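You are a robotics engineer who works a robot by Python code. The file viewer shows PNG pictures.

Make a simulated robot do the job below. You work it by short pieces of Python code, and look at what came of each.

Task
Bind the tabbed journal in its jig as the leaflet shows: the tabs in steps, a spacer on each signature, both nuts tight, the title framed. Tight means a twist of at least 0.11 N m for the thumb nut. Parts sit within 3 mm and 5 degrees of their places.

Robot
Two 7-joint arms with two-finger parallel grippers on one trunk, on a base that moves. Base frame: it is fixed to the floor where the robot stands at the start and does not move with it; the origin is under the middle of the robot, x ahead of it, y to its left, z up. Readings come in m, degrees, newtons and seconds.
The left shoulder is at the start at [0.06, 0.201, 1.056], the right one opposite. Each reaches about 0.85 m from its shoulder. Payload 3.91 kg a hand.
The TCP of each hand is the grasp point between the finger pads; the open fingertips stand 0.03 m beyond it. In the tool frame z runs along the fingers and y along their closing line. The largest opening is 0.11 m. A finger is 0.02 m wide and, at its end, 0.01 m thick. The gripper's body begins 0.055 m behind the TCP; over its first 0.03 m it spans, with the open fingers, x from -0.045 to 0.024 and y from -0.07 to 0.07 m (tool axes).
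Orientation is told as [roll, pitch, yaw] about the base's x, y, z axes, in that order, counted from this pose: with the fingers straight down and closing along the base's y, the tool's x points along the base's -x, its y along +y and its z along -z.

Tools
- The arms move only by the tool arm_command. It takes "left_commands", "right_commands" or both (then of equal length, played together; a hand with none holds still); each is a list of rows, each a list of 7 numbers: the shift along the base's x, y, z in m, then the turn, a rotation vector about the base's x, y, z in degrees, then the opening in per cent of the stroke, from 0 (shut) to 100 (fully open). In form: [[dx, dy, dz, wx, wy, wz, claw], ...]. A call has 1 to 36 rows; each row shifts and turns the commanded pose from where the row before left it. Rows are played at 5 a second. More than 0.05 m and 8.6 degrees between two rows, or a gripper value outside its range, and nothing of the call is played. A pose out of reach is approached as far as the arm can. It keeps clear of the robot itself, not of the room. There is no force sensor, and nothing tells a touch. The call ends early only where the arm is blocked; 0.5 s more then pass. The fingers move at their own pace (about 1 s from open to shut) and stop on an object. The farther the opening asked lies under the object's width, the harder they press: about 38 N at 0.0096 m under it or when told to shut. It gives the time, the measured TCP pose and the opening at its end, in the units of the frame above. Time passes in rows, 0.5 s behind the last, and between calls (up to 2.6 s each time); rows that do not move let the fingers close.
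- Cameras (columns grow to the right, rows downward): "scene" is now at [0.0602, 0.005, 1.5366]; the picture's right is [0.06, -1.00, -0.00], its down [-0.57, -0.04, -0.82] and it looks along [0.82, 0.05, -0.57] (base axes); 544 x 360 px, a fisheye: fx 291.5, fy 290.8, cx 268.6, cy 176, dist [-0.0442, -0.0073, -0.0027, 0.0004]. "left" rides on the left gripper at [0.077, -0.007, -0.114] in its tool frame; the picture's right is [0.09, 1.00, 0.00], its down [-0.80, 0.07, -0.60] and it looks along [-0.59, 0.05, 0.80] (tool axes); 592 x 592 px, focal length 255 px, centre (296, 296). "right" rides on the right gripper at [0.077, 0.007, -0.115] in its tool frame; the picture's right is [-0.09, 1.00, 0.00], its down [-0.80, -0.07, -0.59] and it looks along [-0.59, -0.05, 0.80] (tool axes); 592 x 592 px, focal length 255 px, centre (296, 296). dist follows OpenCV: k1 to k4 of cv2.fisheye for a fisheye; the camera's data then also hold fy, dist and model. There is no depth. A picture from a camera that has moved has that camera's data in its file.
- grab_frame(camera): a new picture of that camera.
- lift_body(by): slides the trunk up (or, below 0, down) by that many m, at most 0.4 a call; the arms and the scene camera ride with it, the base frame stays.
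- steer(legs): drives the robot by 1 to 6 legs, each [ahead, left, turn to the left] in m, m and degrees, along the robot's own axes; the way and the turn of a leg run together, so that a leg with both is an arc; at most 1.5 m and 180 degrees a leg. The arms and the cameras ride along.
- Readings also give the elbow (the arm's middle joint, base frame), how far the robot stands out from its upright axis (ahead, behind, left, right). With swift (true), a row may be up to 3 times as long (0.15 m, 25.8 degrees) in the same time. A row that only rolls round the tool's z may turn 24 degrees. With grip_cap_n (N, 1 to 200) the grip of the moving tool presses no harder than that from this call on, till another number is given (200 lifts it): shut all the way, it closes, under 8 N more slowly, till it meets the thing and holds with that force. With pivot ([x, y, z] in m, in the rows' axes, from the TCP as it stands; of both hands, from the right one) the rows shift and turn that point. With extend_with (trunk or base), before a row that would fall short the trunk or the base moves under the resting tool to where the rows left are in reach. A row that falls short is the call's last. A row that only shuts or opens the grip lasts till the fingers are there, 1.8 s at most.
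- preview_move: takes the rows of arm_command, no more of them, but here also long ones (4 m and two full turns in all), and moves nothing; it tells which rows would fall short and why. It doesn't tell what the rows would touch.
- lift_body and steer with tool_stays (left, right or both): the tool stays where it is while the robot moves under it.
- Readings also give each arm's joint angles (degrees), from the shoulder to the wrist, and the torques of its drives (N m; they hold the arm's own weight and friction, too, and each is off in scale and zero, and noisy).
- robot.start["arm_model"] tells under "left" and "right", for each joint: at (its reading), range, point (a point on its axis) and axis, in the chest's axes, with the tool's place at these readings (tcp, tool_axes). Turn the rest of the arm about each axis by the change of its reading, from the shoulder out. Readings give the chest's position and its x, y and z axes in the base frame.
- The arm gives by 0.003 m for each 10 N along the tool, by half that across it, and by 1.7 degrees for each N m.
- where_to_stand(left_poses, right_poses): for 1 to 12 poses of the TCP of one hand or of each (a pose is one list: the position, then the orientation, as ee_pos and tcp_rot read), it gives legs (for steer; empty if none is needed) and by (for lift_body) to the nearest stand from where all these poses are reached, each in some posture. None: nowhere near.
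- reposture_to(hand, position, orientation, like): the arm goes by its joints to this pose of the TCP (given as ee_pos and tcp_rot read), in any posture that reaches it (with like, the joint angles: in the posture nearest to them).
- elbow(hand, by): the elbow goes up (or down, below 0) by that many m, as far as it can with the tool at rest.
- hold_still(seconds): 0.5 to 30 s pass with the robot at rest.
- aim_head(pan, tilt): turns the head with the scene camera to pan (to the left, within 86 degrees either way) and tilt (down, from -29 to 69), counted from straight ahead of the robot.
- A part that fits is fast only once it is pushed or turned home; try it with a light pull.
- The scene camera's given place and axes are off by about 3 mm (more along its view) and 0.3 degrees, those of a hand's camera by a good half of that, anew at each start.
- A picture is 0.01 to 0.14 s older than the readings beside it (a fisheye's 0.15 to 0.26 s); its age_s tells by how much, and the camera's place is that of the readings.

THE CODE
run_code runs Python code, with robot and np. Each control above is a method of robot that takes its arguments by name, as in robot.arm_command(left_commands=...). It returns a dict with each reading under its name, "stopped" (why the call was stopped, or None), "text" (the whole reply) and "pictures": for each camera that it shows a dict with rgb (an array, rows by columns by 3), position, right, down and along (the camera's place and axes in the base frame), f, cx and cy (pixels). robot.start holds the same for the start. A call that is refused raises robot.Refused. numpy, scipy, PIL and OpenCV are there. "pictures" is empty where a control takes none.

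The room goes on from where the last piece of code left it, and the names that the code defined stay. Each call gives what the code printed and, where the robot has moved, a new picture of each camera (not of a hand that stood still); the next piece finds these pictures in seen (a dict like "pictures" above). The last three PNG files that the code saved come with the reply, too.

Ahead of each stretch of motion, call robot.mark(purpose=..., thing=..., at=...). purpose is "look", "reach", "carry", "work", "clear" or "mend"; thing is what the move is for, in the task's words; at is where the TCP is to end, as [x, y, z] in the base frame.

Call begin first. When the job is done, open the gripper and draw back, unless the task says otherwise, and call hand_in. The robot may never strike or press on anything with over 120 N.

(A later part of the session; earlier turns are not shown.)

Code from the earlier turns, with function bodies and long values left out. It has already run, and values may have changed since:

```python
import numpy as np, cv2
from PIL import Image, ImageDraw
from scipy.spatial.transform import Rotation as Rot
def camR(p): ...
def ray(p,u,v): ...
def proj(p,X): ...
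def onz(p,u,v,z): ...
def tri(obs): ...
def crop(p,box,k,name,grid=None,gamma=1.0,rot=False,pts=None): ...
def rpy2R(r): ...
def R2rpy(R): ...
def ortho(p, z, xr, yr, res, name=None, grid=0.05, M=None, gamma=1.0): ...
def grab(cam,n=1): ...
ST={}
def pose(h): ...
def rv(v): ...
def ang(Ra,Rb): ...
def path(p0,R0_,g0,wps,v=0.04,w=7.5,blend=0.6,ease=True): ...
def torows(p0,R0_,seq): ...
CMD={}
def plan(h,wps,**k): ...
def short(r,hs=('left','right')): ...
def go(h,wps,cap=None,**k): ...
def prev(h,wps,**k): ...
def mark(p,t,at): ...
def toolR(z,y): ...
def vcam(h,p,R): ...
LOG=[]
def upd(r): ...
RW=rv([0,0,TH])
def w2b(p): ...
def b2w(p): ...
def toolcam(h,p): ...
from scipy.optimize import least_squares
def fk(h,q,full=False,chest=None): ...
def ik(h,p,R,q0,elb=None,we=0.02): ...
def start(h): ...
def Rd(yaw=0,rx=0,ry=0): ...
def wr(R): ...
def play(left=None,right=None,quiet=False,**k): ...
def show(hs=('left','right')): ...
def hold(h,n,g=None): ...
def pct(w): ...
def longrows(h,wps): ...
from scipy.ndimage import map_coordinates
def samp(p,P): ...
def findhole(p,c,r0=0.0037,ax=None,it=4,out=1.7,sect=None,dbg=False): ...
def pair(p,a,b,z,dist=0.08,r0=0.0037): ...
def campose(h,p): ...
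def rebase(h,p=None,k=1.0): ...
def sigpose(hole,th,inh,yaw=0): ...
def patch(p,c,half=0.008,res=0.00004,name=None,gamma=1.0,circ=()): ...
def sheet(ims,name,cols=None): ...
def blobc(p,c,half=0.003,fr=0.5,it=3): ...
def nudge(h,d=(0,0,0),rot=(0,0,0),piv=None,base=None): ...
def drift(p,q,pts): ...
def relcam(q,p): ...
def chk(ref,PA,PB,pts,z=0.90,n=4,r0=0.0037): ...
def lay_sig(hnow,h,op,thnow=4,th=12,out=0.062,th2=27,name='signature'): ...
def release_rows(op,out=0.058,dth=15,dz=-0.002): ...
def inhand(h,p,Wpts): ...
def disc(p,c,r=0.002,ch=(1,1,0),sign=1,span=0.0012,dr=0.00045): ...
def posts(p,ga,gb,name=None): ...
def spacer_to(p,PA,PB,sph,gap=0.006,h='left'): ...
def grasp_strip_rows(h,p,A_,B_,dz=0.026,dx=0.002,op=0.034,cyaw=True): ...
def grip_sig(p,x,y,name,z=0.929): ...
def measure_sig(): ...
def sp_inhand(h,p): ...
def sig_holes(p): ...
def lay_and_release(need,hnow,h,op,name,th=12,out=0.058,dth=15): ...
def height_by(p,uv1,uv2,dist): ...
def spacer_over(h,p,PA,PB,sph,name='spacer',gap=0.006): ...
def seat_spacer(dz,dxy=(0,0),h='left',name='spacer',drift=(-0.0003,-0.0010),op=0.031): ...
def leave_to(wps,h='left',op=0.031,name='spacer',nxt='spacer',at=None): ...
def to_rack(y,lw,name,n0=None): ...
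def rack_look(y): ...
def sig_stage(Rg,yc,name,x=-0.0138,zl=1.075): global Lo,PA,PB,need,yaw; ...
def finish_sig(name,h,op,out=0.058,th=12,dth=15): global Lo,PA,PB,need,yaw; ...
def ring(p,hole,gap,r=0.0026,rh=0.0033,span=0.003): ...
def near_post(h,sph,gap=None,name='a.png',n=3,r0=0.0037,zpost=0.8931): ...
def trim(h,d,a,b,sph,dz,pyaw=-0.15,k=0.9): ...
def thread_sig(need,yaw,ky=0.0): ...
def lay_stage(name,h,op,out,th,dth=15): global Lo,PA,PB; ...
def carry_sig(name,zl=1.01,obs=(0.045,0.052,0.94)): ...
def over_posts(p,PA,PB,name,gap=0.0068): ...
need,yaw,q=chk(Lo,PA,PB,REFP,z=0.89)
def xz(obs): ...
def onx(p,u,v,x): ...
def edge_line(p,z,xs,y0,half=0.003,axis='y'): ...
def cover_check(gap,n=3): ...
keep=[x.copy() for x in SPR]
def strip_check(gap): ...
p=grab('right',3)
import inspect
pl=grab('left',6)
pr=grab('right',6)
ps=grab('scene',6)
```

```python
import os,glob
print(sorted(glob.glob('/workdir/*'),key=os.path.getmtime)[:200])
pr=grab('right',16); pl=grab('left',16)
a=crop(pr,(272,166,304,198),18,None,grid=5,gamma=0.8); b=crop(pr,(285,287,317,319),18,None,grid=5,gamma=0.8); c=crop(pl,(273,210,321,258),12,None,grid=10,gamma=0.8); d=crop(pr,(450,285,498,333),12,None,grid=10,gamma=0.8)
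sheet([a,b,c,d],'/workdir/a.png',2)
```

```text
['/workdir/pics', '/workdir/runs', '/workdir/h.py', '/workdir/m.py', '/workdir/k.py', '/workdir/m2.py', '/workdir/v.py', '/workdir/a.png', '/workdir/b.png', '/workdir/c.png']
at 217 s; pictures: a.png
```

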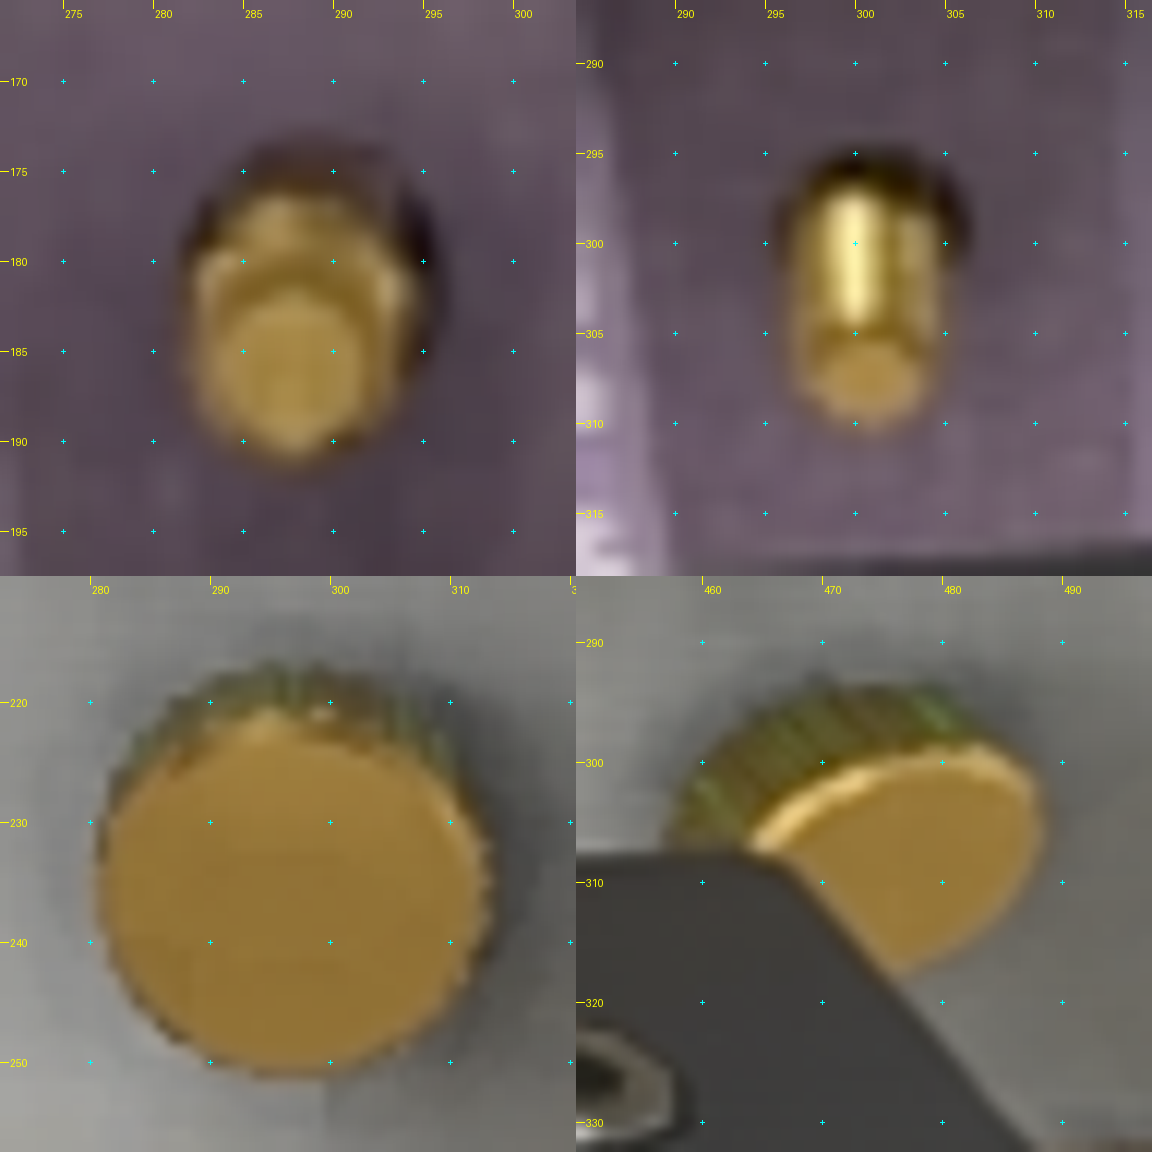

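```python
def tool2b(h,p,T):
    P,R=campose(h,p); return P+np.asarray(T,float)@R.T
def circfit(p,c,r0,sect=(0,360),col='gold',span=0.003,n=72,ax=None):
    ax=RW[:,:2] if ax is None else ax
    c=np.array(c,float); th=np.radians(np.concatenate([np.linspace(a,b,max(6,int(n*(b-a)/360))) for a,b in np.reshape(sect,(-1,2))])); D=np.stack([np.cos(th),np.sin(th)],1)
    r=r0
    for k in range(4):
        rr=np.linspace(r-span,r+span,61)
        V=samp(p,c+(D[:,None,:]*rr[None,:,None])@ax.T)
        s=(V[...,0]-V[...,2]) if col=='gold' else (-V.mean(-1) if col=='dark' else V.mean(-1))
        E=[]
        for i in range(len(th)):
            hi,lo=s[i,:10].mean(),s[i,-10:].mean()
            if hi-lo<8: continue
            m=(hi+lo)/2; j=np.nonzero(s[i]>m)[0][-1]
            if j>=60: continue
            E.append(D[i]*(rr[j]+(s[i,j]-m)/(s[i,j]-s[i,j+1])*(rr[1]-rr[0])))
        E=np.array(E)*1000
        f=least_squares(lambda x:np.linalg.norm(E-x[:2],axis=1)-x[2],[0,0,r*1000],loss='soft_l1',f_scale=0.15)
        c=c+ax@f.x[:2]/1000; r=f.x[2]/1000
    return c,r*1000,float(np.median(np.abs(f.fun)))
for z in(0.8395,0.8415,0.8435):
    c,r,e=circfit(pl,w2b([0.1007,0.1648,z]),0.011,sect=(-100,100)); print(np.round(b2w(c),4),r,e,inhand('left',pl,[b2w(c)]))
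def fingerpts(h,p,zt=0.0315):
    o=ST[h+'_opening']/2
    return [proj(p,tool2b(h,p,[x,s*y,z])) for s in(1,-1) for x in(0.01,-0.01) for y in(o,o+0.009) for z in(zt,zt-0.01,zt-0.02)]
a=crop(pl,(230,225,290,300),10,None,grid=10,gamma=0.8,pts=fingerpts('left',pl)); b=crop(pl,(310,225,370,300),10,None,grid=10,gamma=0.8,pts=fingerpts('left',pl))
sheet([a,b],'/workdir/a.png',2)
a=crop(pr,(235,225,295,300),10,None,grid=10,gamma=0.8,pts=fingerpts('right',pr,0.0327)); b=crop(pr,(305,225,365,300),10,None,grid=10,gamma=0.8,pts=fingerpts('right',pr,0.0327))
sheet([a,b],'/workdir/b.png',2)
print(campose('left',pl)[0]-pose('left')[0],campose('right',pr)[0]-pose('right')[0])
```

```text
[0.1019 0.1642 0.8395] 12.187386600430713 0.0680539369519444 [array([-0.00109107,  0.00057979,  0.06645994])]
[0.101  0.1641 0.8415] 12.0525482687265 0.06724620623285205 [array([-0.00023007,  0.00049079,  0.06445818])]
[0.1001 0.164  0.8435] 11.917692360818704 0.066426813789497 [array([0.00063098, 0.00040175, 0.06245641])]
[ 0.00062241 -0.00117164 -0.00114442] [-0.00057337 -0.00203785 -0.00249624]
at 217 s; pictures: a.png, b.png
```

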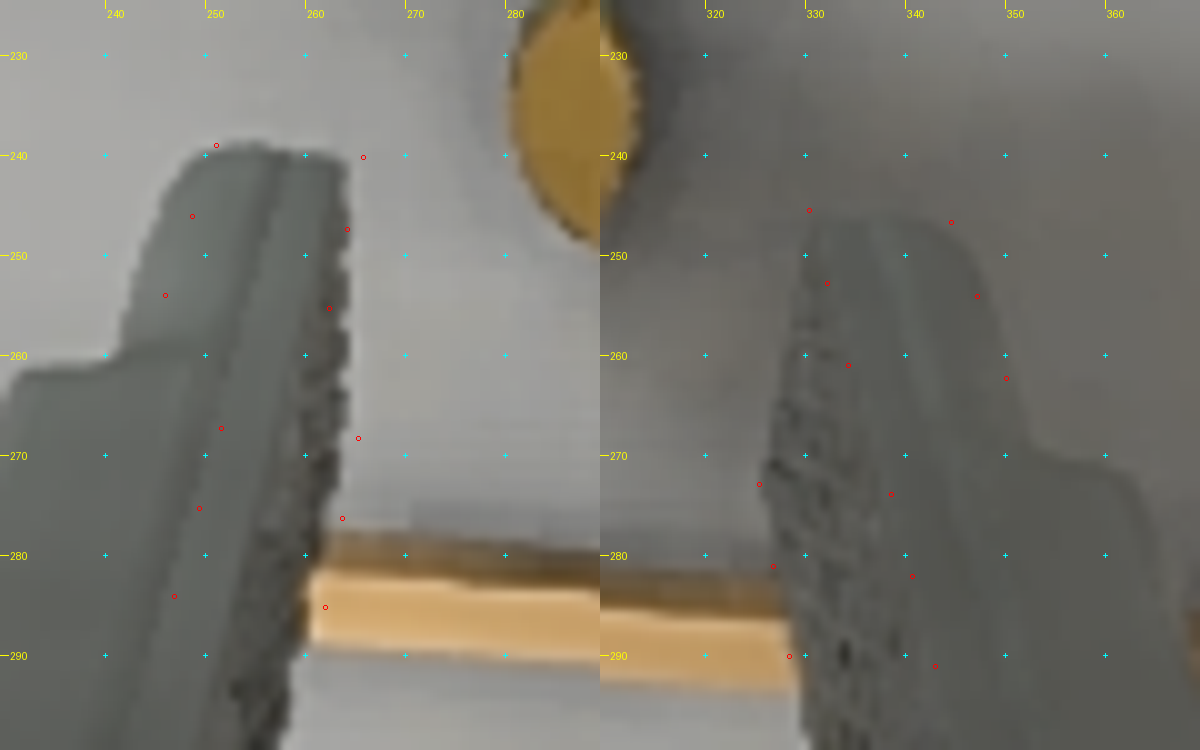

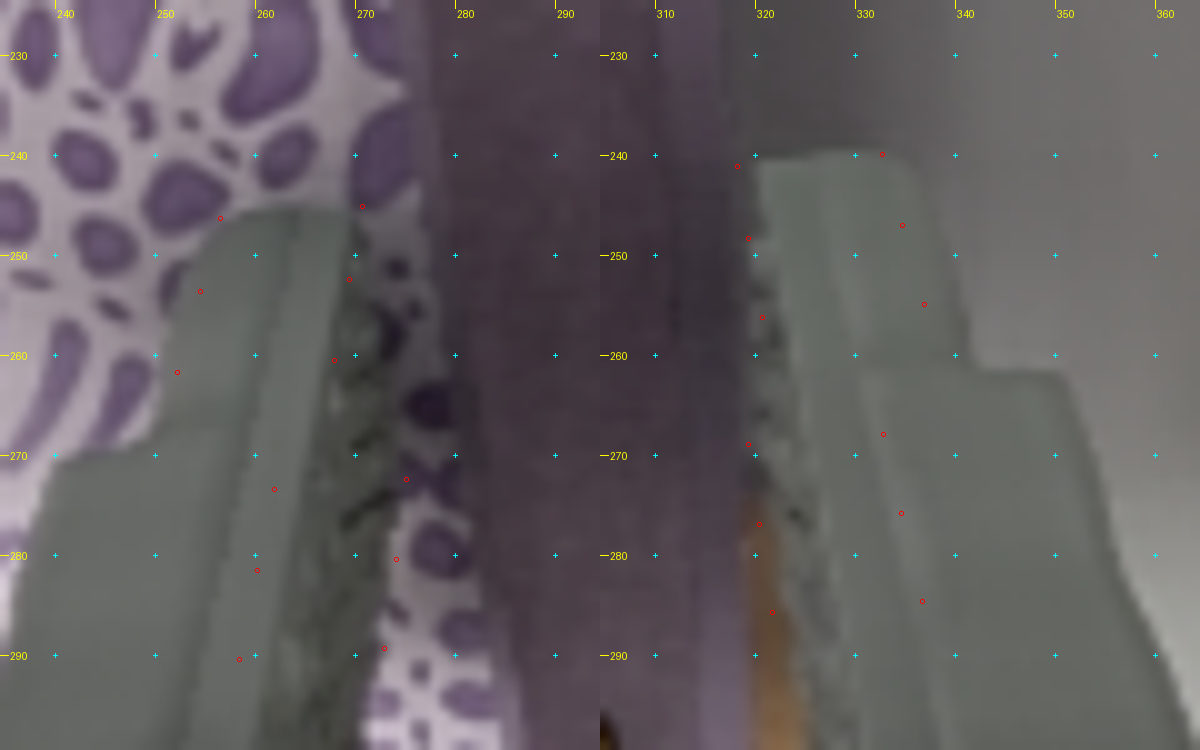

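```python
pL,RL=nudge('left',(0.0002,0.0008,-0.0425))
wl=[(pL+[0,0,0.008],RL,pct(0.036),0.015),(pL,RL,pct(0.034),0.006)]
p0,R0r=CMD['right']
wrr=[(p0+[0,0,0.032],R0r,pct(0.03),0.02),(w2b([0.03,-0.05,0.957]),Rd(18),pct(0.032)),(w2b([0.155,-0.24,0.935]),Rd(105),pct(0.04)),(w2b([0.165,-0.259,0.903]),Rd(120),pct(0.04),0.015)]
prev('right',wrr,w=8)
rl=plan('left',wl); rr=plan('right',wrr,w=8); print(len(rl),len(rr))
```

```text
19 rows
every row is in reach
6 19
at 217 s; pictures: scene
```

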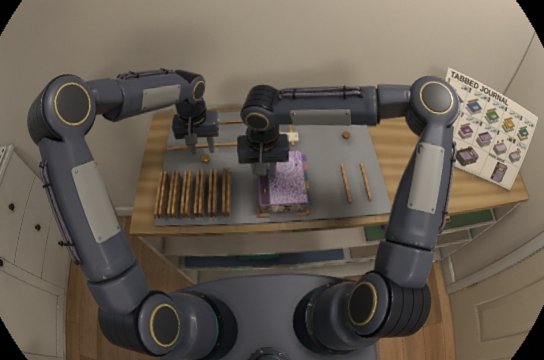

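```python
mark('reach','thumb nuts',pL)
rl=hold('left',len(rr)-len(rl)-2)+rl
play(left=rl,right=rr)
pl=grab('left',8); pr=grab('right',8)
P_,R_=campose('left',pl)
for zt in(0.021,0.022,0.023,0.024):
    c,r,e=circfit(pl,tool2b('left',pl,[0,0,zt]),0.012,sect=(-60,60,),span=0.002); print(zt,np.round(b2w(c),4),round(r,2),round(e,2),np.round((c-P_)@R_*1000,2))
crop(pl,(240,215,350,305),9,'/workdir/a.png',grid=10,gamma=0.8,pts=fingerpts('left',pl))
```

```text
left W [0.1009 0.1652 0.8641] [0.2 0.2 0.2] open 0.0343 | read-cmd mm [-0.  -0.4  1.6] deg [0.2 0.2 0.2]
   q [-3.6, 49.6, 6.2, 87.7, -33.0, 50.8, 29.8] elbow [-0.114  0.282  1.27 ] tq [-6.7, -14.55, 4.34, -3.23, -0.05, 0.23, 0.0]
right W [ 0.1653 -0.2595  0.9035] [  0.    0.  119.3] open 0.0398 | read-cmd mm [ 0.3 -0.5  0.5] deg [ 0.  -0.  -0.7]
   q [37.9, 66.5, 68.7, 70.2, -78.4, 88.4, -91.5] elbow [-0.115 -0.404  1.118] tq [-5.43, -19.44, 6.21, -1.56, 0.05, 0.13, 0.01]
clock 221.8 chest [0.2953, -0.2645, 1.0564] [0.2923, -0.2643, 12.1]
0.021 [0.1006 0.1645 0.8439] 11.85 0.04 [ 0.57 -0.47 21.  ]
0.022 [0.1011 0.1646 0.8429] 11.94 0.04 [ 1.0e-02 -4.2e-01  2.2e+01]
0.023 [0.1017 0.1646 0.8419] 12.02 0.04 [-0.54 -0.37 23.  ]
0.024 [0.1023 0.1647 0.8409] 12.11 0.04 [-1.1  -0.32 24.  ]
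at 222 s; pictures: scene, right, left, a.png
```

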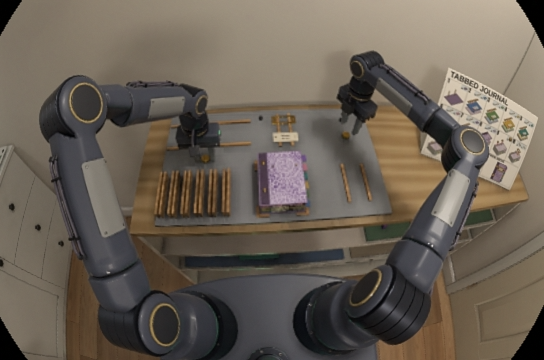

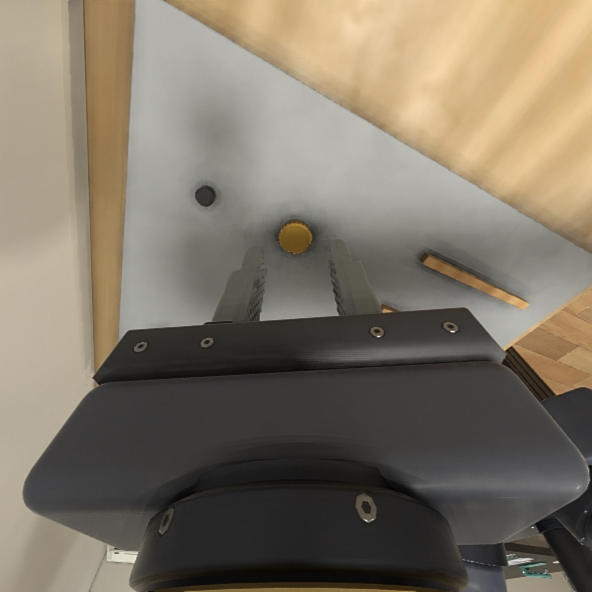

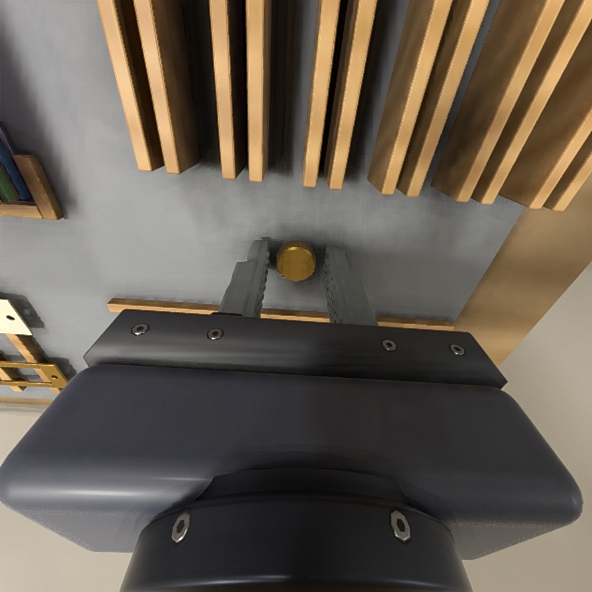

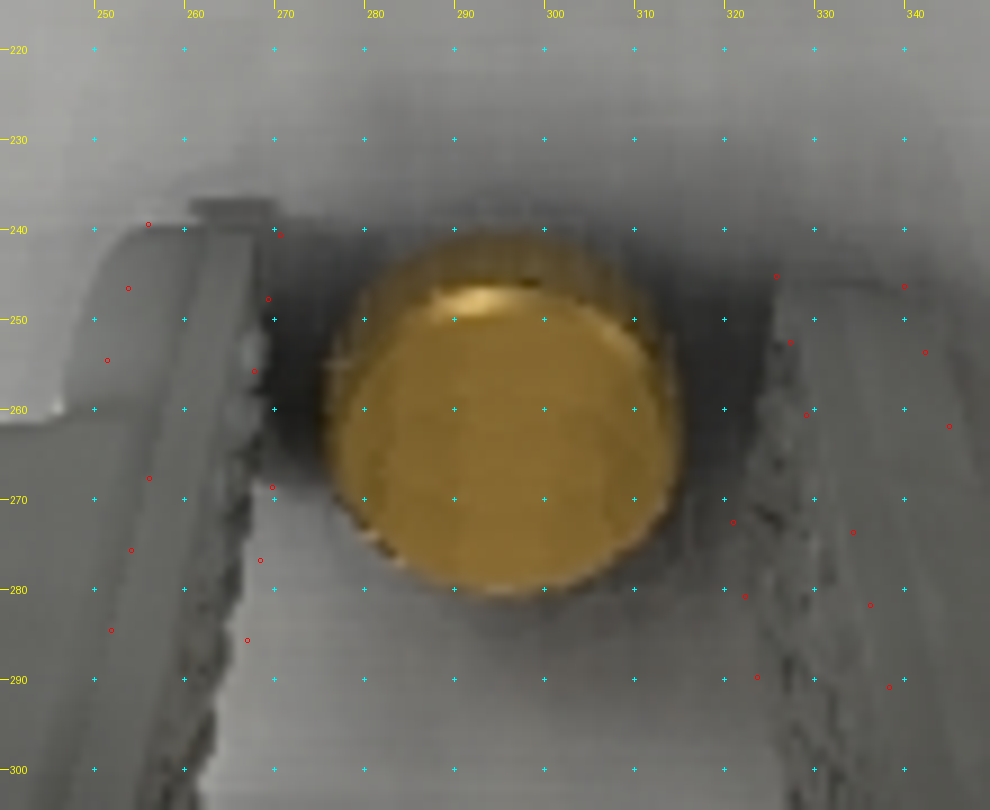

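```python
r=play(left=hold('left',1,0),grip_cap_n=12)
print(r['left_opening'])
p0,Rl0=CMD['left']
tgt=w2b([-0.0392,0.0008,0.9650])
wl=[(p0+[0,0,0.035],Rl0,0,0.02),(w2b([0.08,0.14,0.95]),Rd(25),0),(w2b([-0.02,0.025,0.975]),Rd(92),0),(tgt,Rd(108),0,0.015)]
if 0.019<r['left_opening']<0.026:
    mark('carry','thumb nut',tgt); go('left',wl,w=8)
    pl=grab('left',12)
    crop(pl,(130,170,450,330),4,'/workdir/a.png',grid=20,gamma=0.8)
```

```text
left W [0.1006 0.1647 0.8642] [0.  0.2 0.1] open 0.0231 | read-cmd mm [-0.3 -0.9  1.7] deg [-0.   0.2  0.1]
   q [-3.5, 49.6, 6.3, 87.7, -32.8, 50.6, 29.7] elbow [-0.112  0.283  1.271] tq [-7.4, -13.48, 4.64, -2.83, 0.13, 0.09, 0.06]
clock 224.0 chest [0.2952, -0.2644, 1.0564] [0.2923, -0.2643, 12.1]
0.0231
left W [-3.960e-02 -4.000e-04  9.645e-01] [ 3.000e-01 -1.000e-01  1.079e+02] open 0.0231 | read-cmd mm [-0.4 -1.2 -0.5] deg [ 0.    0.32 -0.1 ]
   q [-46.4, 38.0, -11.5, 102.1, -11.0, 53.3, 151.0] elbow [-0.226  0.17   1.359] tq [-4.78, -10.74, 2.94, -4.44, -0.01, 0.18, -0.02]
clock 227.9 chest [0.2933, -0.2658, 1.0557] [0.2923, -0.2643, 12.1]
at 228 s; pictures: scene, left, a.png
```

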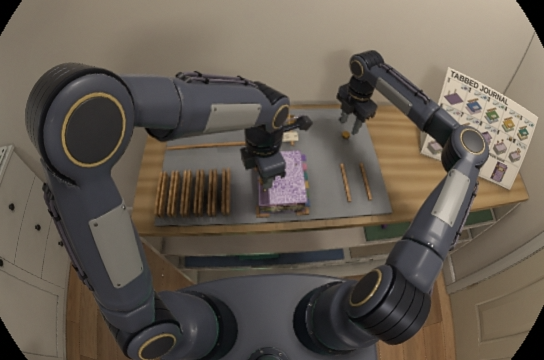

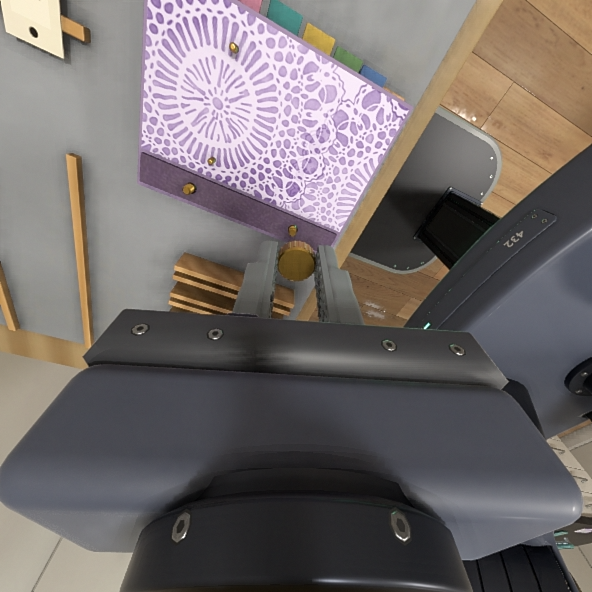

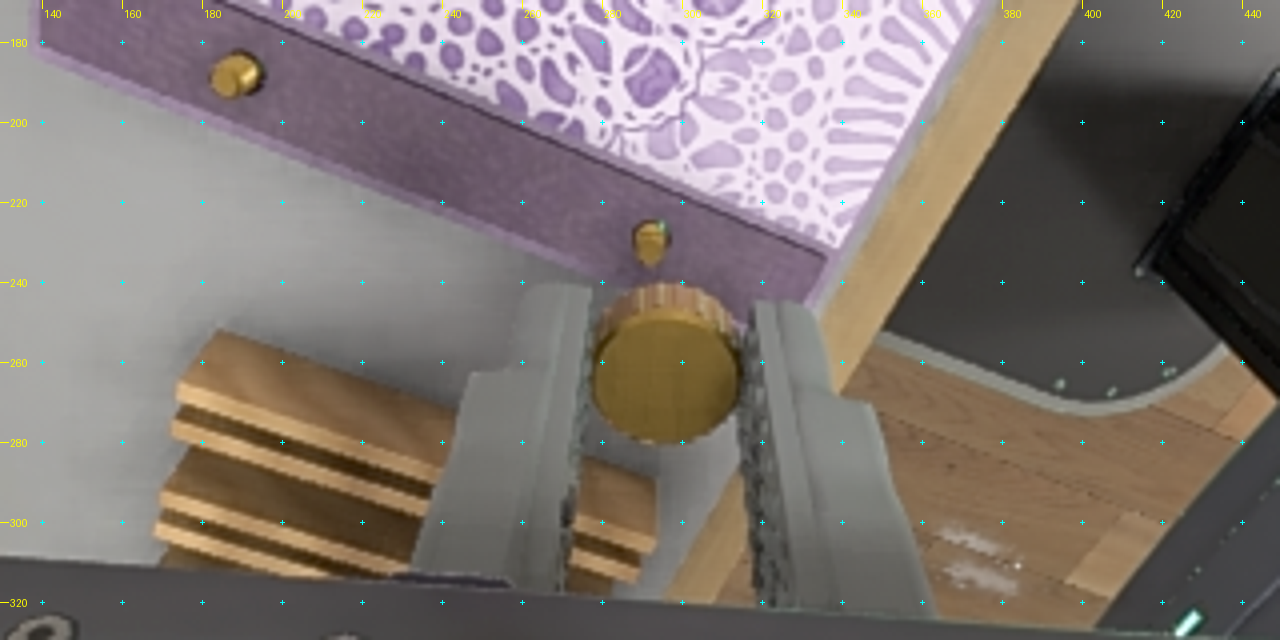

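```python
P_,R_=campose('left',pl); print('campose',np.round(b2w(P_),4),wr(R_))
ga=onz(pl,292,232.5,0.8935); gb=onz(pl,186,189.5,0.8935); print(b2w(ga),b2w(gb))
res=posts(pl,ga,gb,'/workdir/b.png'); print(res)
def nut_in(h,p,z0=0.023):
    P_,R_=campose(h,p); ax=R_[:,:2]
    # far rim of top face (tool -x side) and near rim of bottom (tool +x side)
    out={}
    for zt in(z0-0.001,z0,z0+0.001):
        c,r,e=circfit(p,tool2b(h,p,[0,0,zt]),0.012,sect=(115,245),span=0.002,ax=ax)
        cb,rb,eb=circfit(p,tool2b(h,p,[0,0,zt+0.014]),0.012,sect=(-55,55),span=0.002,ax=ax)
        print(round(zt,4),'top',np.round((c-P_)@R_*1000,2),round(r,2),round(e,2),'bottom',np.round((cb-P_)@R_*1000,2),round(rb,2),round(eb,2))
nut_in('left',pl)
def circpts(h,p,c,r,n=36): return [proj(p,tool2b(h,p,np.array(c)+[r*np.cos(t),r*np.sin(t),0])) for t in np.linspace(0,2*np.pi,n,endpoint=False)]
crop(pl,(265,215,325,290),14,'/workdir/a.png',grid=10,gamma=0.8,pts=circpts('left',pl,[-0.0003,-0.0005,0.0225],0.012)+circpts('left',pl,[-0.0003,-0.0005,0.0365],0.012))
```

```text
campose [-0.0409 -0.0021  0.9638] [  0.24  -0.18 107.99]
[-0.03769398 -0.00122357  0.8935    ] [ 0.0415334  -0.00152151  0.8935    ]
posts [-0.0386  0.      0.8933] [ 4.140e-02 -3.000e-04  8.933e-01] mid [ 1.400e-03 -2.000e-04  8.933e-01] yaw -0.24 score 5.2 7.1
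(array([-3.85567750e-02,  1.78892360e-05,  8.93262332e-01]), array([ 4.14425158e-02, -3.18972364e-04,  8.93262332e-01]))
0.022 top [-0.61 -0.48 22.  ] 11.49 0.05 bottom [-2.98  0.04 36.  ] 12.3 0.04
0.023 top [-1.18 -0.43 23.  ] 11.58 0.05 bottom [-3.5   0.09 37.  ] 12.37 0.03
0.024 top [-1.74 -0.38 24.  ] 11.66 0.05 bottom [-3.96  0.14 38.  ] 12.4 0.04
at 228 s; pictures: b.png, a.png
```

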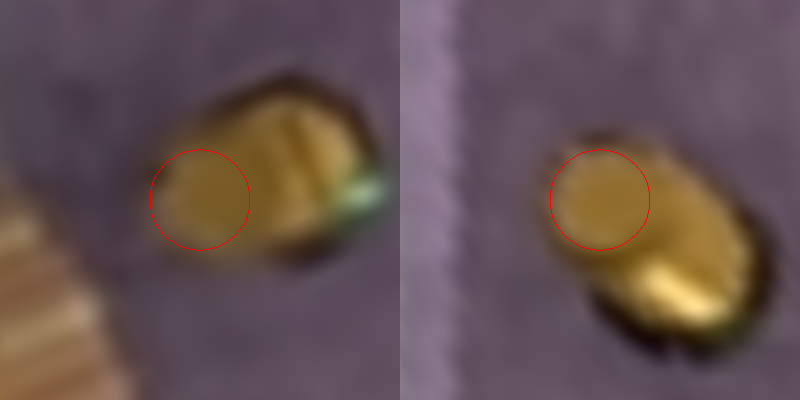

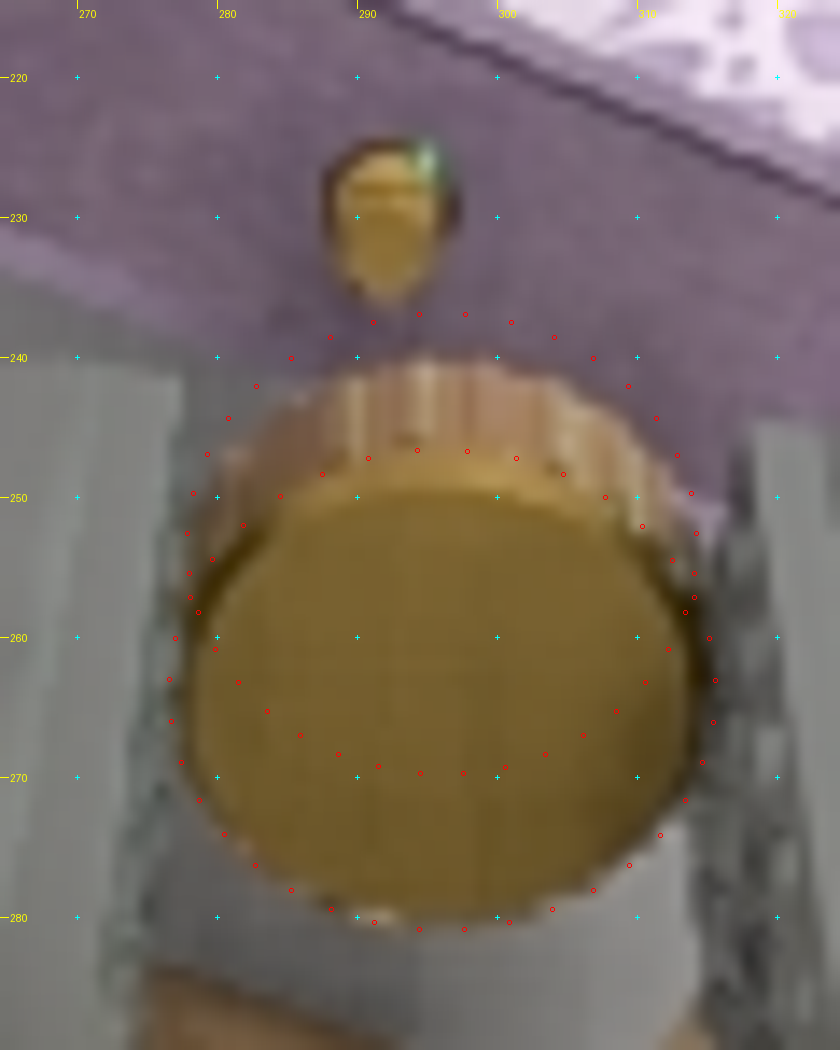

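```python
A_,B_=res
NL=np.array([-0.0003,-0.0005,0.036])
nb=b2w(tool2b('left',pl,NL)); d=A_-nb; print(np.round(d*1000,1))
p1,R1=nudge('left',(d[0],d[1],d[2]+0.012),(-0.2,0.15,0),piv=NL)
p2,R2=nudge('left',(d[0],d[1],d[2]-0.001),(-0.2,0.15,0),piv=NL)
mark('carry','thumb nut',p2)
go('left',[(p1,R1,0,0.012),(p2,R2,0,0.004)])
def nutpost(h,p,N,which,ref):
    """ref: (A,B) W positions of the posts; measures the free post, infers the covered one"""
    A_,B_=ref; free=B_ if which=='A' else A_
    c=disc(p,w2b(free)); print('disc',c)
    return c
pl=grab('left',12); print(nutpost('left',pl,NL,'A',res))
P_,R_=campose('left',pl); print('campose',np.round(b2w(P_),4),wr(R_),'nut bottom',np.round(b2w(tool2b('left',pl,NL)),4))
crop(pl,(100,150,420,330),4,'/workdir/a.png',grid=20,gamma=0.8,pts=[proj(pl,w2b(x)) for x in res])
```

```text
[  2.2   1.6 -34.5]
left W [-3.720e-02  1.000e-04  9.297e-01] [  0.3  -0.2 107.7] open 0.0231 | read-cmd mm [-0.2 -2.5  0.2] deg [ 0.3  0.2 -0.3]
   q [-45.0, 42.1, -11.9, 103.4, -11.1, 47.6, 150.4] elbow [-0.207  0.159  1.346] tq [-4.97, -11.11, 2.58, -3.7, -0.01, 0.12, 0.04]
clock 229.7 chest [0.2934, -0.2658, 1.0557] [0.2923, -0.2643, 12.1]
disc (array([ 0.75211307, -0.19348038,  0.89326233]), np.float64(6.609524424373632))
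(array([ 0.75211307, -0.19348038,  0.89326233]), np.float64(6.609524424373632))
campose [-0.0377 -0.0021  0.9289] [ 3.1000e-01 -5.0000e-02  1.0771e+02] nut bottom [-0.0375 -0.0017  0.8929]
at 230 s; pictures: scene, left, a.png
```

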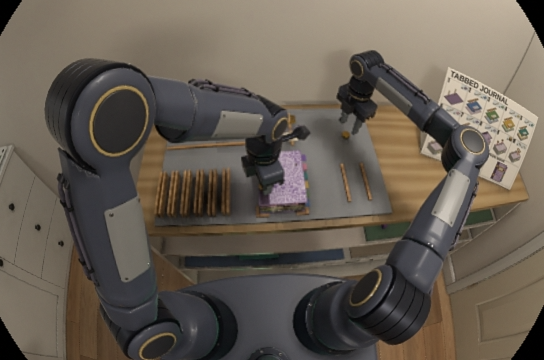

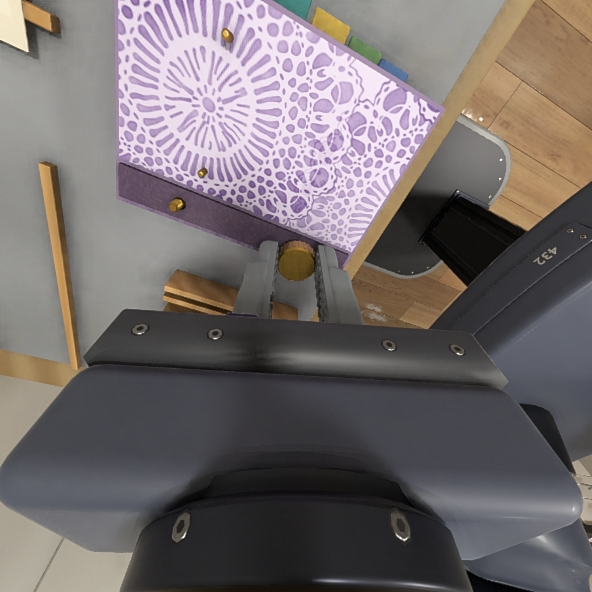

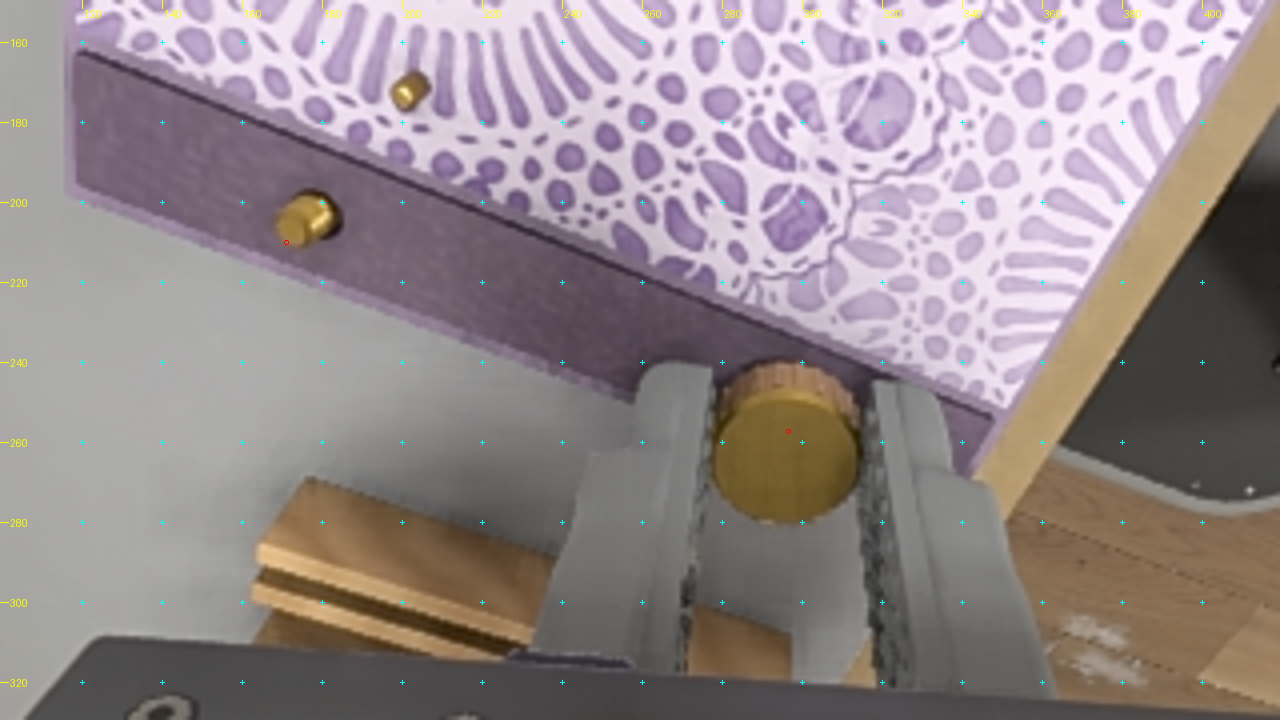

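```python
print(len(LOG),[type(x) for x in LOG[-1]],[ (l[0]['clock'], list(l[1].keys()) if isinstance(l[1],dict) else None) for l in LOG[-4:]])
pref=LOG[-2][1]['left']; print(np.round(b2w(campose('left',pref)[0]),4))
from scipy.ndimage import gaussian_filter
def withpose(p,x):
    q=dict(p); q.pop('_lin',None); Rr=Rot.from_rotvec(x[3:]*1e-3*5).as_matrix()
    c0=w2b([0,-0.04,0.88]); q['position']=c0+Rr@(np.array(p['position'])-c0)+RW@x[:3]*1e-3
    for k in('right','down','along'): q[k]=Rr@np.array(p[k])
    return q
def gray(p,s1,s2=6):
    g=p['rgb'].astype(float)[...,1]; a=gaussian_filter(g,s1); m=gaussian_filter(g,s2); a=a-m
    return a/np.sqrt(gaussian_filter(a*a,s2*1.5)+9)
def selfmask(h,p):
    m=np.zeros((592,592),np.uint8); m[:4]=1; m[:,:4]=1; m[:,-4:]=1; m[304:]=1
    o=p.get('open',0.024)/2; 
    pts=np.array([proj(p,tool2b(h,p,[x,y,z])) for x in(0.016,-0.012) for y in(-o-0.018,o+0.018) for z in(0.034,-0.05)]+[proj(p,tool2b(h,p,[0.018,y,0.036])) for y in(-0.012,0.012)])
    cv2.fillConvexPoly(m,cv2.convexHull(pts.astype(np.int32)),1)
    return m
ZC=0.8803
gx,gy=np.meshgrid(np.arange(-0.068,0.070,0.0007),np.arange(-0.094,-0.016,0.0007),indexing='ij')
GP=np.stack([gx.ravel(),gy.ravel(),np.full(gx.size,ZC)],1)
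keep=(np.hypot(GP[:,0]-0.032,GP[:,1]+0.0245)>0.008)&(np.hypot(GP[:,0]-0.032,GP[:,1]+0.0845)>0.008); GP=GP[keep]
def bil(I,uv): return map_coordinates(I,[uv[:,1],uv[:,0]],order=1,mode='nearest')
def register(h,p,ref,href='left',G=None,x0=None,mask=None,wrot=3.0,verbose=True):
    G=GP if G is None else G
    Gb=G@RW.T+w2b([0,0,0]); ur=proj(ref,Gb); x=np.zeros(6) if x0 is None else np.array(x0,float)
    mr=selfmask(href,ref); m=selfmask(h,p) if mask is None else mask
    for s in(3,1.6,0.8):
        u=proj(withpose(p,x),Gb); ok=(bil(mr.astype(float),ur)<0.01)&(bil(m.astype(float),u)<0.01)
        a=bil(gray(ref,s,max(6,s*3)),ur[ok]); I=gray(p,s,max(6,s*3))
        f=least_squares(lambda x:np.concatenate([bil(I,proj(withpose(p,x),Gb[ok]))-a,x[3:]*wrot]),x,diff_step=None,x_scale=1,loss='soft_l1',f_scale=0.5,jac=lambda x:jac(x,I,p,Gb[ok],wrot))
        x=f.x
    q=withpose(p,x); b=bil(I,proj(q,Gb[ok]))
    if verbose: print('reg n',ok.sum(),'corr %.3f'%np.corrcoef(a,b)[0,1],'shift',np.round(x[:3],2),'rot deg',np.round(np.degrees(x[3:]*5e-3),2))
    return q
def jac(x,I,p,Gb,wrot):
    J=[]
    for i in range(6):
        e=np.zeros(6); e[i]=0.15
        J.append(np.concatenate([(bil(I,proj(withpose(p,x+e),Gb))-bil(I,proj(withpose(p,x-e),Gb)))/0.3,(e[3:]/0.15)*wrot]))
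    return np.array(J).T
q=register('left',pl,pref)
P_,R_=campose('left',q); print('campose',np.round(b2w(P_),4),wr(R_),'nut bottom',np.round(b2w(tool2b('left',q,NL)),4),'post',np.round(A_,4))
print('free post',np.round(b2w(disc(q,w2b(B_))[0]),4),np.round(B_,4))
```

```text
113 [<class 'dict'>, <class 'dict'>] [(221.8, []), (224.0, []), (227.9, []), (229.7, [])]
Traceback (most recent call last):
  File "code115", line 3, in <module>
    pref=LOG[-2][1]['left']; print(np.round(b2w(campose('left',pref)[0]),4))
         ~~~~~~~~~~^^^^^^^^
KeyError: 'left'
at 230 s; pictures: none, as the robot has not moved
```

```python
fs=sorted(glob.glob('/workdir/pics/*'),key=os.path.getmtime); print(fs[-8:]); print(sorted(glob.glob('/workdir/runs/*'),key=os.path.getmtime)[-5:])
im=Image.open([f for f in fs if 'left' in f][-2]) if any('left' in f for f in fs) else None
print(im, im.info if im else None)
```

```text
[]
['/workdir/runs/start0']
None None
at 230 s; pictures: none, as the robot has not moved
```

```python
print(LOG[-2][0].keys()); print(LOG[-2][1])
for k,v in list(globals().items()):
    if isinstance(v,dict) and 'rgb' in v and 'position' in v: print(k,v['rgb'].shape,np.round(b2w(v['position']),3),end=' | ')
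```

```text
dict_keys(['stopped', 'clock', 'left_ee_pos', 'left_tcp_rot', 'left_opening', 'left_joint angles', 'left_joint torques', 'left_elbow', 'right_ee_pos', 'right_tcp_rot', 'right_opening', 'right_joint angles', 'right_joint torques', 'right_elbow', "left joints allow a turn about the tool's z of", 'trunk travel left (down, up)', 'robot x, y, heading', 'stands out', 'chest position', 'chest axes', 'head pan, tilt', 'cmd'])
{}
p (592, 592, 3) [-0.07   0.007  1.028] | S0 (360, 544, 3) [-0.601  0.325  1.537] | S1 (360, 544, 3) [-0.366  0.023  1.537] | L1 (592, 592, 3) [-0.073  0.124  1.186] | pl (592, 592, 3) [-0.006 -0.073  1.044] | S2 (360, 544, 3) [-0.384  0.011  1.504] | L2 (592, 592, 3) [-0.072  0.123  1.187] | q (592, 592, 3) [-0.032  0.042  1.056] | L3 (592, 592, 3) [0.116 0.085 1.03 ] | L4 (592, 592, 3) [0.12  0.084 0.979] | R3 (592, 592, 3) [-0.092  0.179  1.12 ] | L5 (592, 592, 3) [0.024 0.449 1.136] | R4 (592, 592, 3) [-0.09   0.18   1.043] | L6 (592, 592, 3) [-0.032  0.036  1.057] | R5 (592, 592, 3) [-0.073 -0.226  0.923] | L7 (592, 592, 3) [-0.032  0.036  1.057] | L7r (592, 592, 3) [-0.032  0.036  1.057] | L8 (592, 592, 3) [-0.032  0.036  1.057] | R6 (592, 592, 3) [-0.077 -0.251  0.969] | L9 (592, 592, 3) [-0.076 -0.005  1.039] | R7 (592, 592, 3) [-0.077 -0.263  0.981] | R8 (592, 592, 3) [-0.077 -0.25   0.969] | L10 (592, 592, 3) [-0.075 -0.003  0.982] | S3 (360, 544, 3) [-0.384  0.011  1.505] | L11 (592, 592, 3) [0.123 0.198 1.013] | Rg (592, 592, 3) [-0.093  0.215  1.108] | Lp (592, 592, 3) [1.000e-03 5.730e-01 1.139e+00] | Lo (592, 592, 3) [-0.032  0.042  1.056] | Rs (592, 592, 3) [-0.076 -0.256  0.973] | Lq (592, 592, 3) [0.097 0.047 0.977] | Rq (592, 592, 3) [ 0.124 -0.168  1.005] | Ro (592, 592, 3) [-0.072 -0.034  1.051] | Ls (592, 592, 3) [0.023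 0.155 1.021] | pr (592, 592, 3) [ 0.198 -0.331  1.017] | ps (360, 544, 3) [-0.382  0.012  1.505] |
at 230 s; pictures: none, as the robot has not moved
```

```python
from scipy.ndimage import gaussian_filter
REF=p; REF['open']=0.03
crop(REF,(50,60,400,330),3,'/workdir/a.png',grid=50)
def withpose(p,x):
    q=dict(p); q.pop('_lin',None); Rr=Rot.from_rotvec(x[3:]*1e-3*5).as_matrix()
    c0=w2b([0,-0.04,0.88]); q['position']=c0+Rr@(np.array(p['position'])-c0)+RW@x[:3]*1e-3
    for k in('right','down','along'): q[k]=Rr@np.array(p[k])
    return q
def gray(p,s1,s2=6):
    g=p['rgb'].astype(float)[...,1]; a=gaussian_filter(g,s1); m=gaussian_filter(g,s2); a=a-m
    return a/np.sqrt(gaussian_filter(a*a,s2*1.5)+9)
def selfmask(h,p):
    m=np.zeros((592,592),np.uint8); m[:4]=1; m[:,:4]=1; m[:,-4:]=1; m[304:]=1
    o=p.get('open',0.024)/2
    pts=np.array([proj(p,tool2b(h,p,[x,y,z])) for x in(0.016,-0.012) for y in(-o-0.018,o+0.018) for z in(0.034,-0.05)]+[proj(p,tool2b(h,p,[0.018,y,0.036])) for y in(-0.012,0.012)])
    cv2.fillConvexPoly(m,cv2.convexHull(pts.astype(np.int32)),1)
    return m
def covergrid(ZC):
    gx,gy=np.meshgrid(np.arange(-0.068,0.070,0.0007),np.arange(-0.094,-0.016,0.0007),indexing='ij')
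    GP=np.stack([gx.ravel(),gy.ravel(),np.full(gx.size,ZC)],1)
    return GP[(np.hypot(GP[:,0]-0.032,GP[:,1]+0.0245)>0.008)&(np.hypot(GP[:,0]-0.032,GP[:,1]+0.0845)>0.008)]
def bil(I,uv): return map_coordinates(I,[uv[:,1],uv[:,0]],order=1,mode='nearest')
def jac(x,I,p,Gb,wrot):
    J=[]
    for i in range(6):
        e=np.zeros(6); e[i]=0.15
        J.append(np.concatenate([(bil(I,proj(withpose(p,x+e),Gb))-bil(I,proj(withpose(p,x-e),Gb)))/0.3,(e[3:]/0.15)*wrot]))
    return np.array(J).T
def register(h,p,ref,href,G,x0=None,mask=None,wrot=1.0,verbose=True):
    Gb=G@RW.T+w2b([0,0,0]); ur=proj(ref,Gb); x=np.zeros(6) if x0 is None else np.array(x0,float)
    mr=selfmask(href,ref); m=selfmask(h,p) if mask is None else mask
    for s in(3,1.6,0.8):
        u=proj(withpose(p,x),Gb); ok=(bil(mr.astype(float),ur)<0.01)&(bil(m.astype(float),u)<0.01)
        a=bil(gray(ref,s,max(6,s*3)),ur[ok]); I=gray(p,s,max(6,s*3))
        f=least_squares(lambda x:np.concatenate([bil(I,proj(withpose(p,x),Gb[ok]))-a,x[3:]*wrot]),x,loss='soft_l1',f_scale=0.5,jac=lambda x:jac(x,I,p,Gb[ok],wrot),max_nfev=40)
        x=f.x
    q=withpose(p,x); b=bil(I,proj(q,Gb[ok]))
    if verbose: print('reg n',ok.sum(),'corr %.3f'%np.corrcoef(a,b)[0,1],'shift',np.round(x[:3],2),'rot deg',np.round(np.degrees(x[3:]*5e-3),2))
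    return q
RA,RB=posts(REF,onz(REF,287.5,186,0.8902),onz(REF,300.5,307.5,0.8902),'/workdir/b.png')
for ZC in(0.876,0.8775,0.879):
    q=register('left',pl,REF,'right',covergrid(ZC),x0=[0,2,-3,0,0,0])
    P_,R_=campose('left',q); print(ZC,'campose',np.round(b2w(P_),4),wr(R_),'nut bottom - post',np.round((b2w(tool2b('left',q,NL))-RA)*1000,2),'free post err',np.round((b2w(disc(q,w2b(RB),span=0.002)[0])-RB)*1000,2))
```

```text
posts [-3.860e-02  3.000e-04  8.902e-01] [4.140e-02 6.000e-04 8.902e-01] mid [1.400e-03 4.000e-04 8.902e-01] yaw 0.22 score 9.3 7.9
reg n 13223 corr 0.944 shift [ 1.49 -0.58  0.19] rot deg [2.91 0.11 0.25]
0.876 campose [-0.0367 -0.0054  0.9306] [ -1.    -2.66 108.  ] nut bottom - post [ 2.31 -3.45  4.5 ] free post err [ 1.98 -0.66  0.  ]
reg n 13168 corr 0.944 shift [0.86 0.29 0.11] rot deg [2.89 0.08 0.26]
0.8775 campose [-0.0374 -0.0045  0.9305] [ -1.02  -2.62 108.  ] nut bottom - post [ 1.68 -2.57  4.37] free post err [1.64 0.21 0.  ]
reg n 13116 corr 0.942 shift [ 0.25  1.17 -0.04] rot deg [2.88 0.14 0.27]
0.879 campose [-0.038  -0.0036  0.9304] [ -0.96  -2.64 108.01] nut bottom - post [ 1.07 -1.7   4.27] free post err [0.96 0.99 0.  ]
at 230 s; pictures: a.png, b.png
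```

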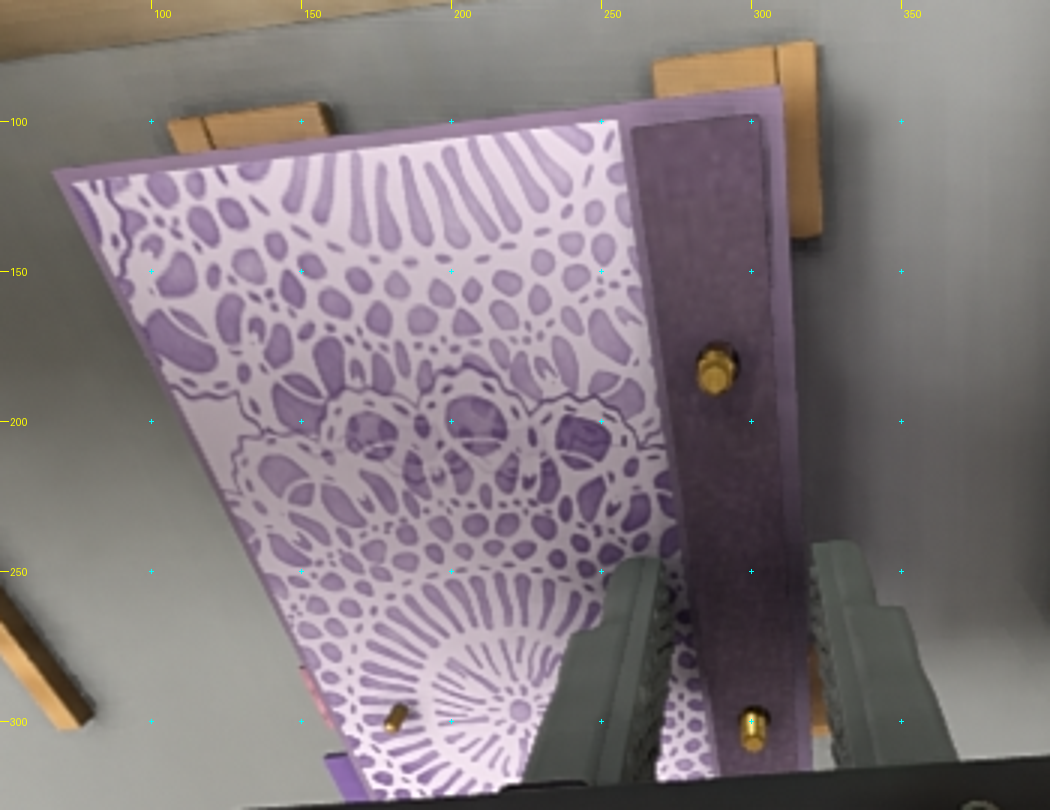

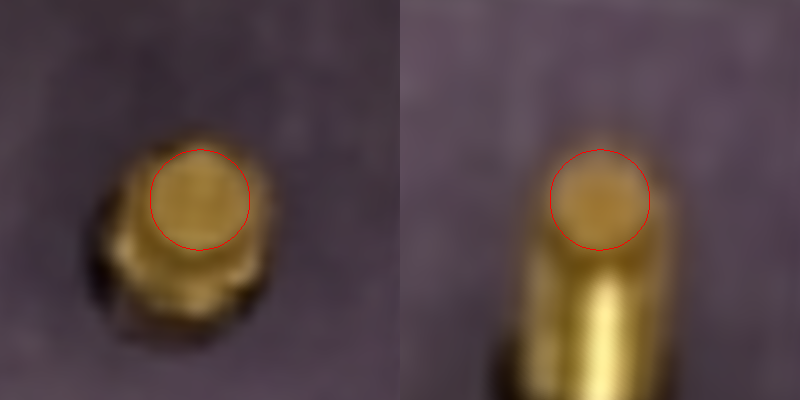

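```python
def regplane(h,p,ref,href,pts=(),x0=None,wrot=3.0,verbose=True):
    # pts: list of (W point in ref frame, pixel in p)
    G0=covergrid(0.8775)[::2]; Gb0=G0@RW.T+w2b([0,0,0]); ur=proj(ref,Gb0); C=b2w(ref['position']); D=G0-C
    x=np.zeros(9) if x0 is None else np.array(x0,float)
    def pl3(x):
        # z = 0.8775+a + b*x + c*y
        a,b,c=x[6]*1e-3,x[7]*1e-2,x[8]*1e-2
        t=(0.8775+a+b*C[0]+c*C[1]-C[2])/(D[:,2]-b*D[:,0]-c*D[:,1]); return (C+D*t[:,None])@RW.T+w2b([0,0,0])
    mr=selfmask(href,ref); m=selfmask(h,p)
    for s in(3,1.6,0.8):
        u=proj(withpose(p,x[:6]),pl3(x)); ok=(bil(mr.astype(float),ur)<0.01)&(bil(m.astype(float),u)<0.01)
        a=bil(gray(ref,s,max(6,s*3)),ur[ok]); I=gray(p,s,max(6,s*3))
        def F(x):
            q=withpose(p,x[:6])
            return np.concatenate([bil(I,proj(q,pl3(x)[ok]))-a,x[3:6]*wrot]+[(proj(q,w2b(W_))-uv)*3 for W_,uv in pts])
        def J(x): return np.array([(F(x+e)-F(x-e))/0.2 for e in np.eye(9)*0.1]).T
        x=least_squares(F,x,jac=J,max_nfev=40).x
    q=withpose(p,x[:6]); b=bil(I,proj(q,pl3(x)[ok]))
    if verbose: print('reg n',ok.sum(),'corr %.3f'%np.corrcoef(a,b)[0,1],'shift',np.round(x[:3],2),'rot deg',np.round(np.degrees(x[3:6]*5e-3),2),'plane z0 %.4f slope x,y deg'%(0.8775+x[6]*1e-3),np.round(np.degrees(x[7:]*1e-2),2))
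    return q,x
cB=disc(pl,onz(pl,172.3,207,0.8933),span=0.0015)[0]; uvB=proj(pl,cB); print(uvB,np.round(b2w(cB),4))
q,x=regplane('left',pl,REF,'right',[(RB,uvB)],x0=[0,2,-3,0,0,0,0,0,0])
P_,R_=campose('left',q); print('campose',np.round(b2w(P_),4),wr(R_),'nut bottom - post',np.round((b2w(tool2b('left',q,NL))-RA)*1000,2),proj(q,w2b(RB))-uvB)
patch(pl,cB,0.008,name='/workdir/a.png',circ=[(cB,0.002,(255,0,0))])
```

```text
[172.74020738 208.10437886] [ 0.0407 -0.0019  0.8933]
reg n 6609 corr 0.970 shift [ 0.08  1.36 -2.43] rot deg [ 0.12 -0.06  0.15] plane z0 0.8769 slope x,y deg [ 0.02 -2.05]
campose [-0.0378 -0.001   0.9265] [  0.2   -0.13 107.87] nut bottom - post [ 1.06 -0.77  0.29] [-0.97422598  0.72098353]
at 230 s; pictures: none, as the robot has not moved
```

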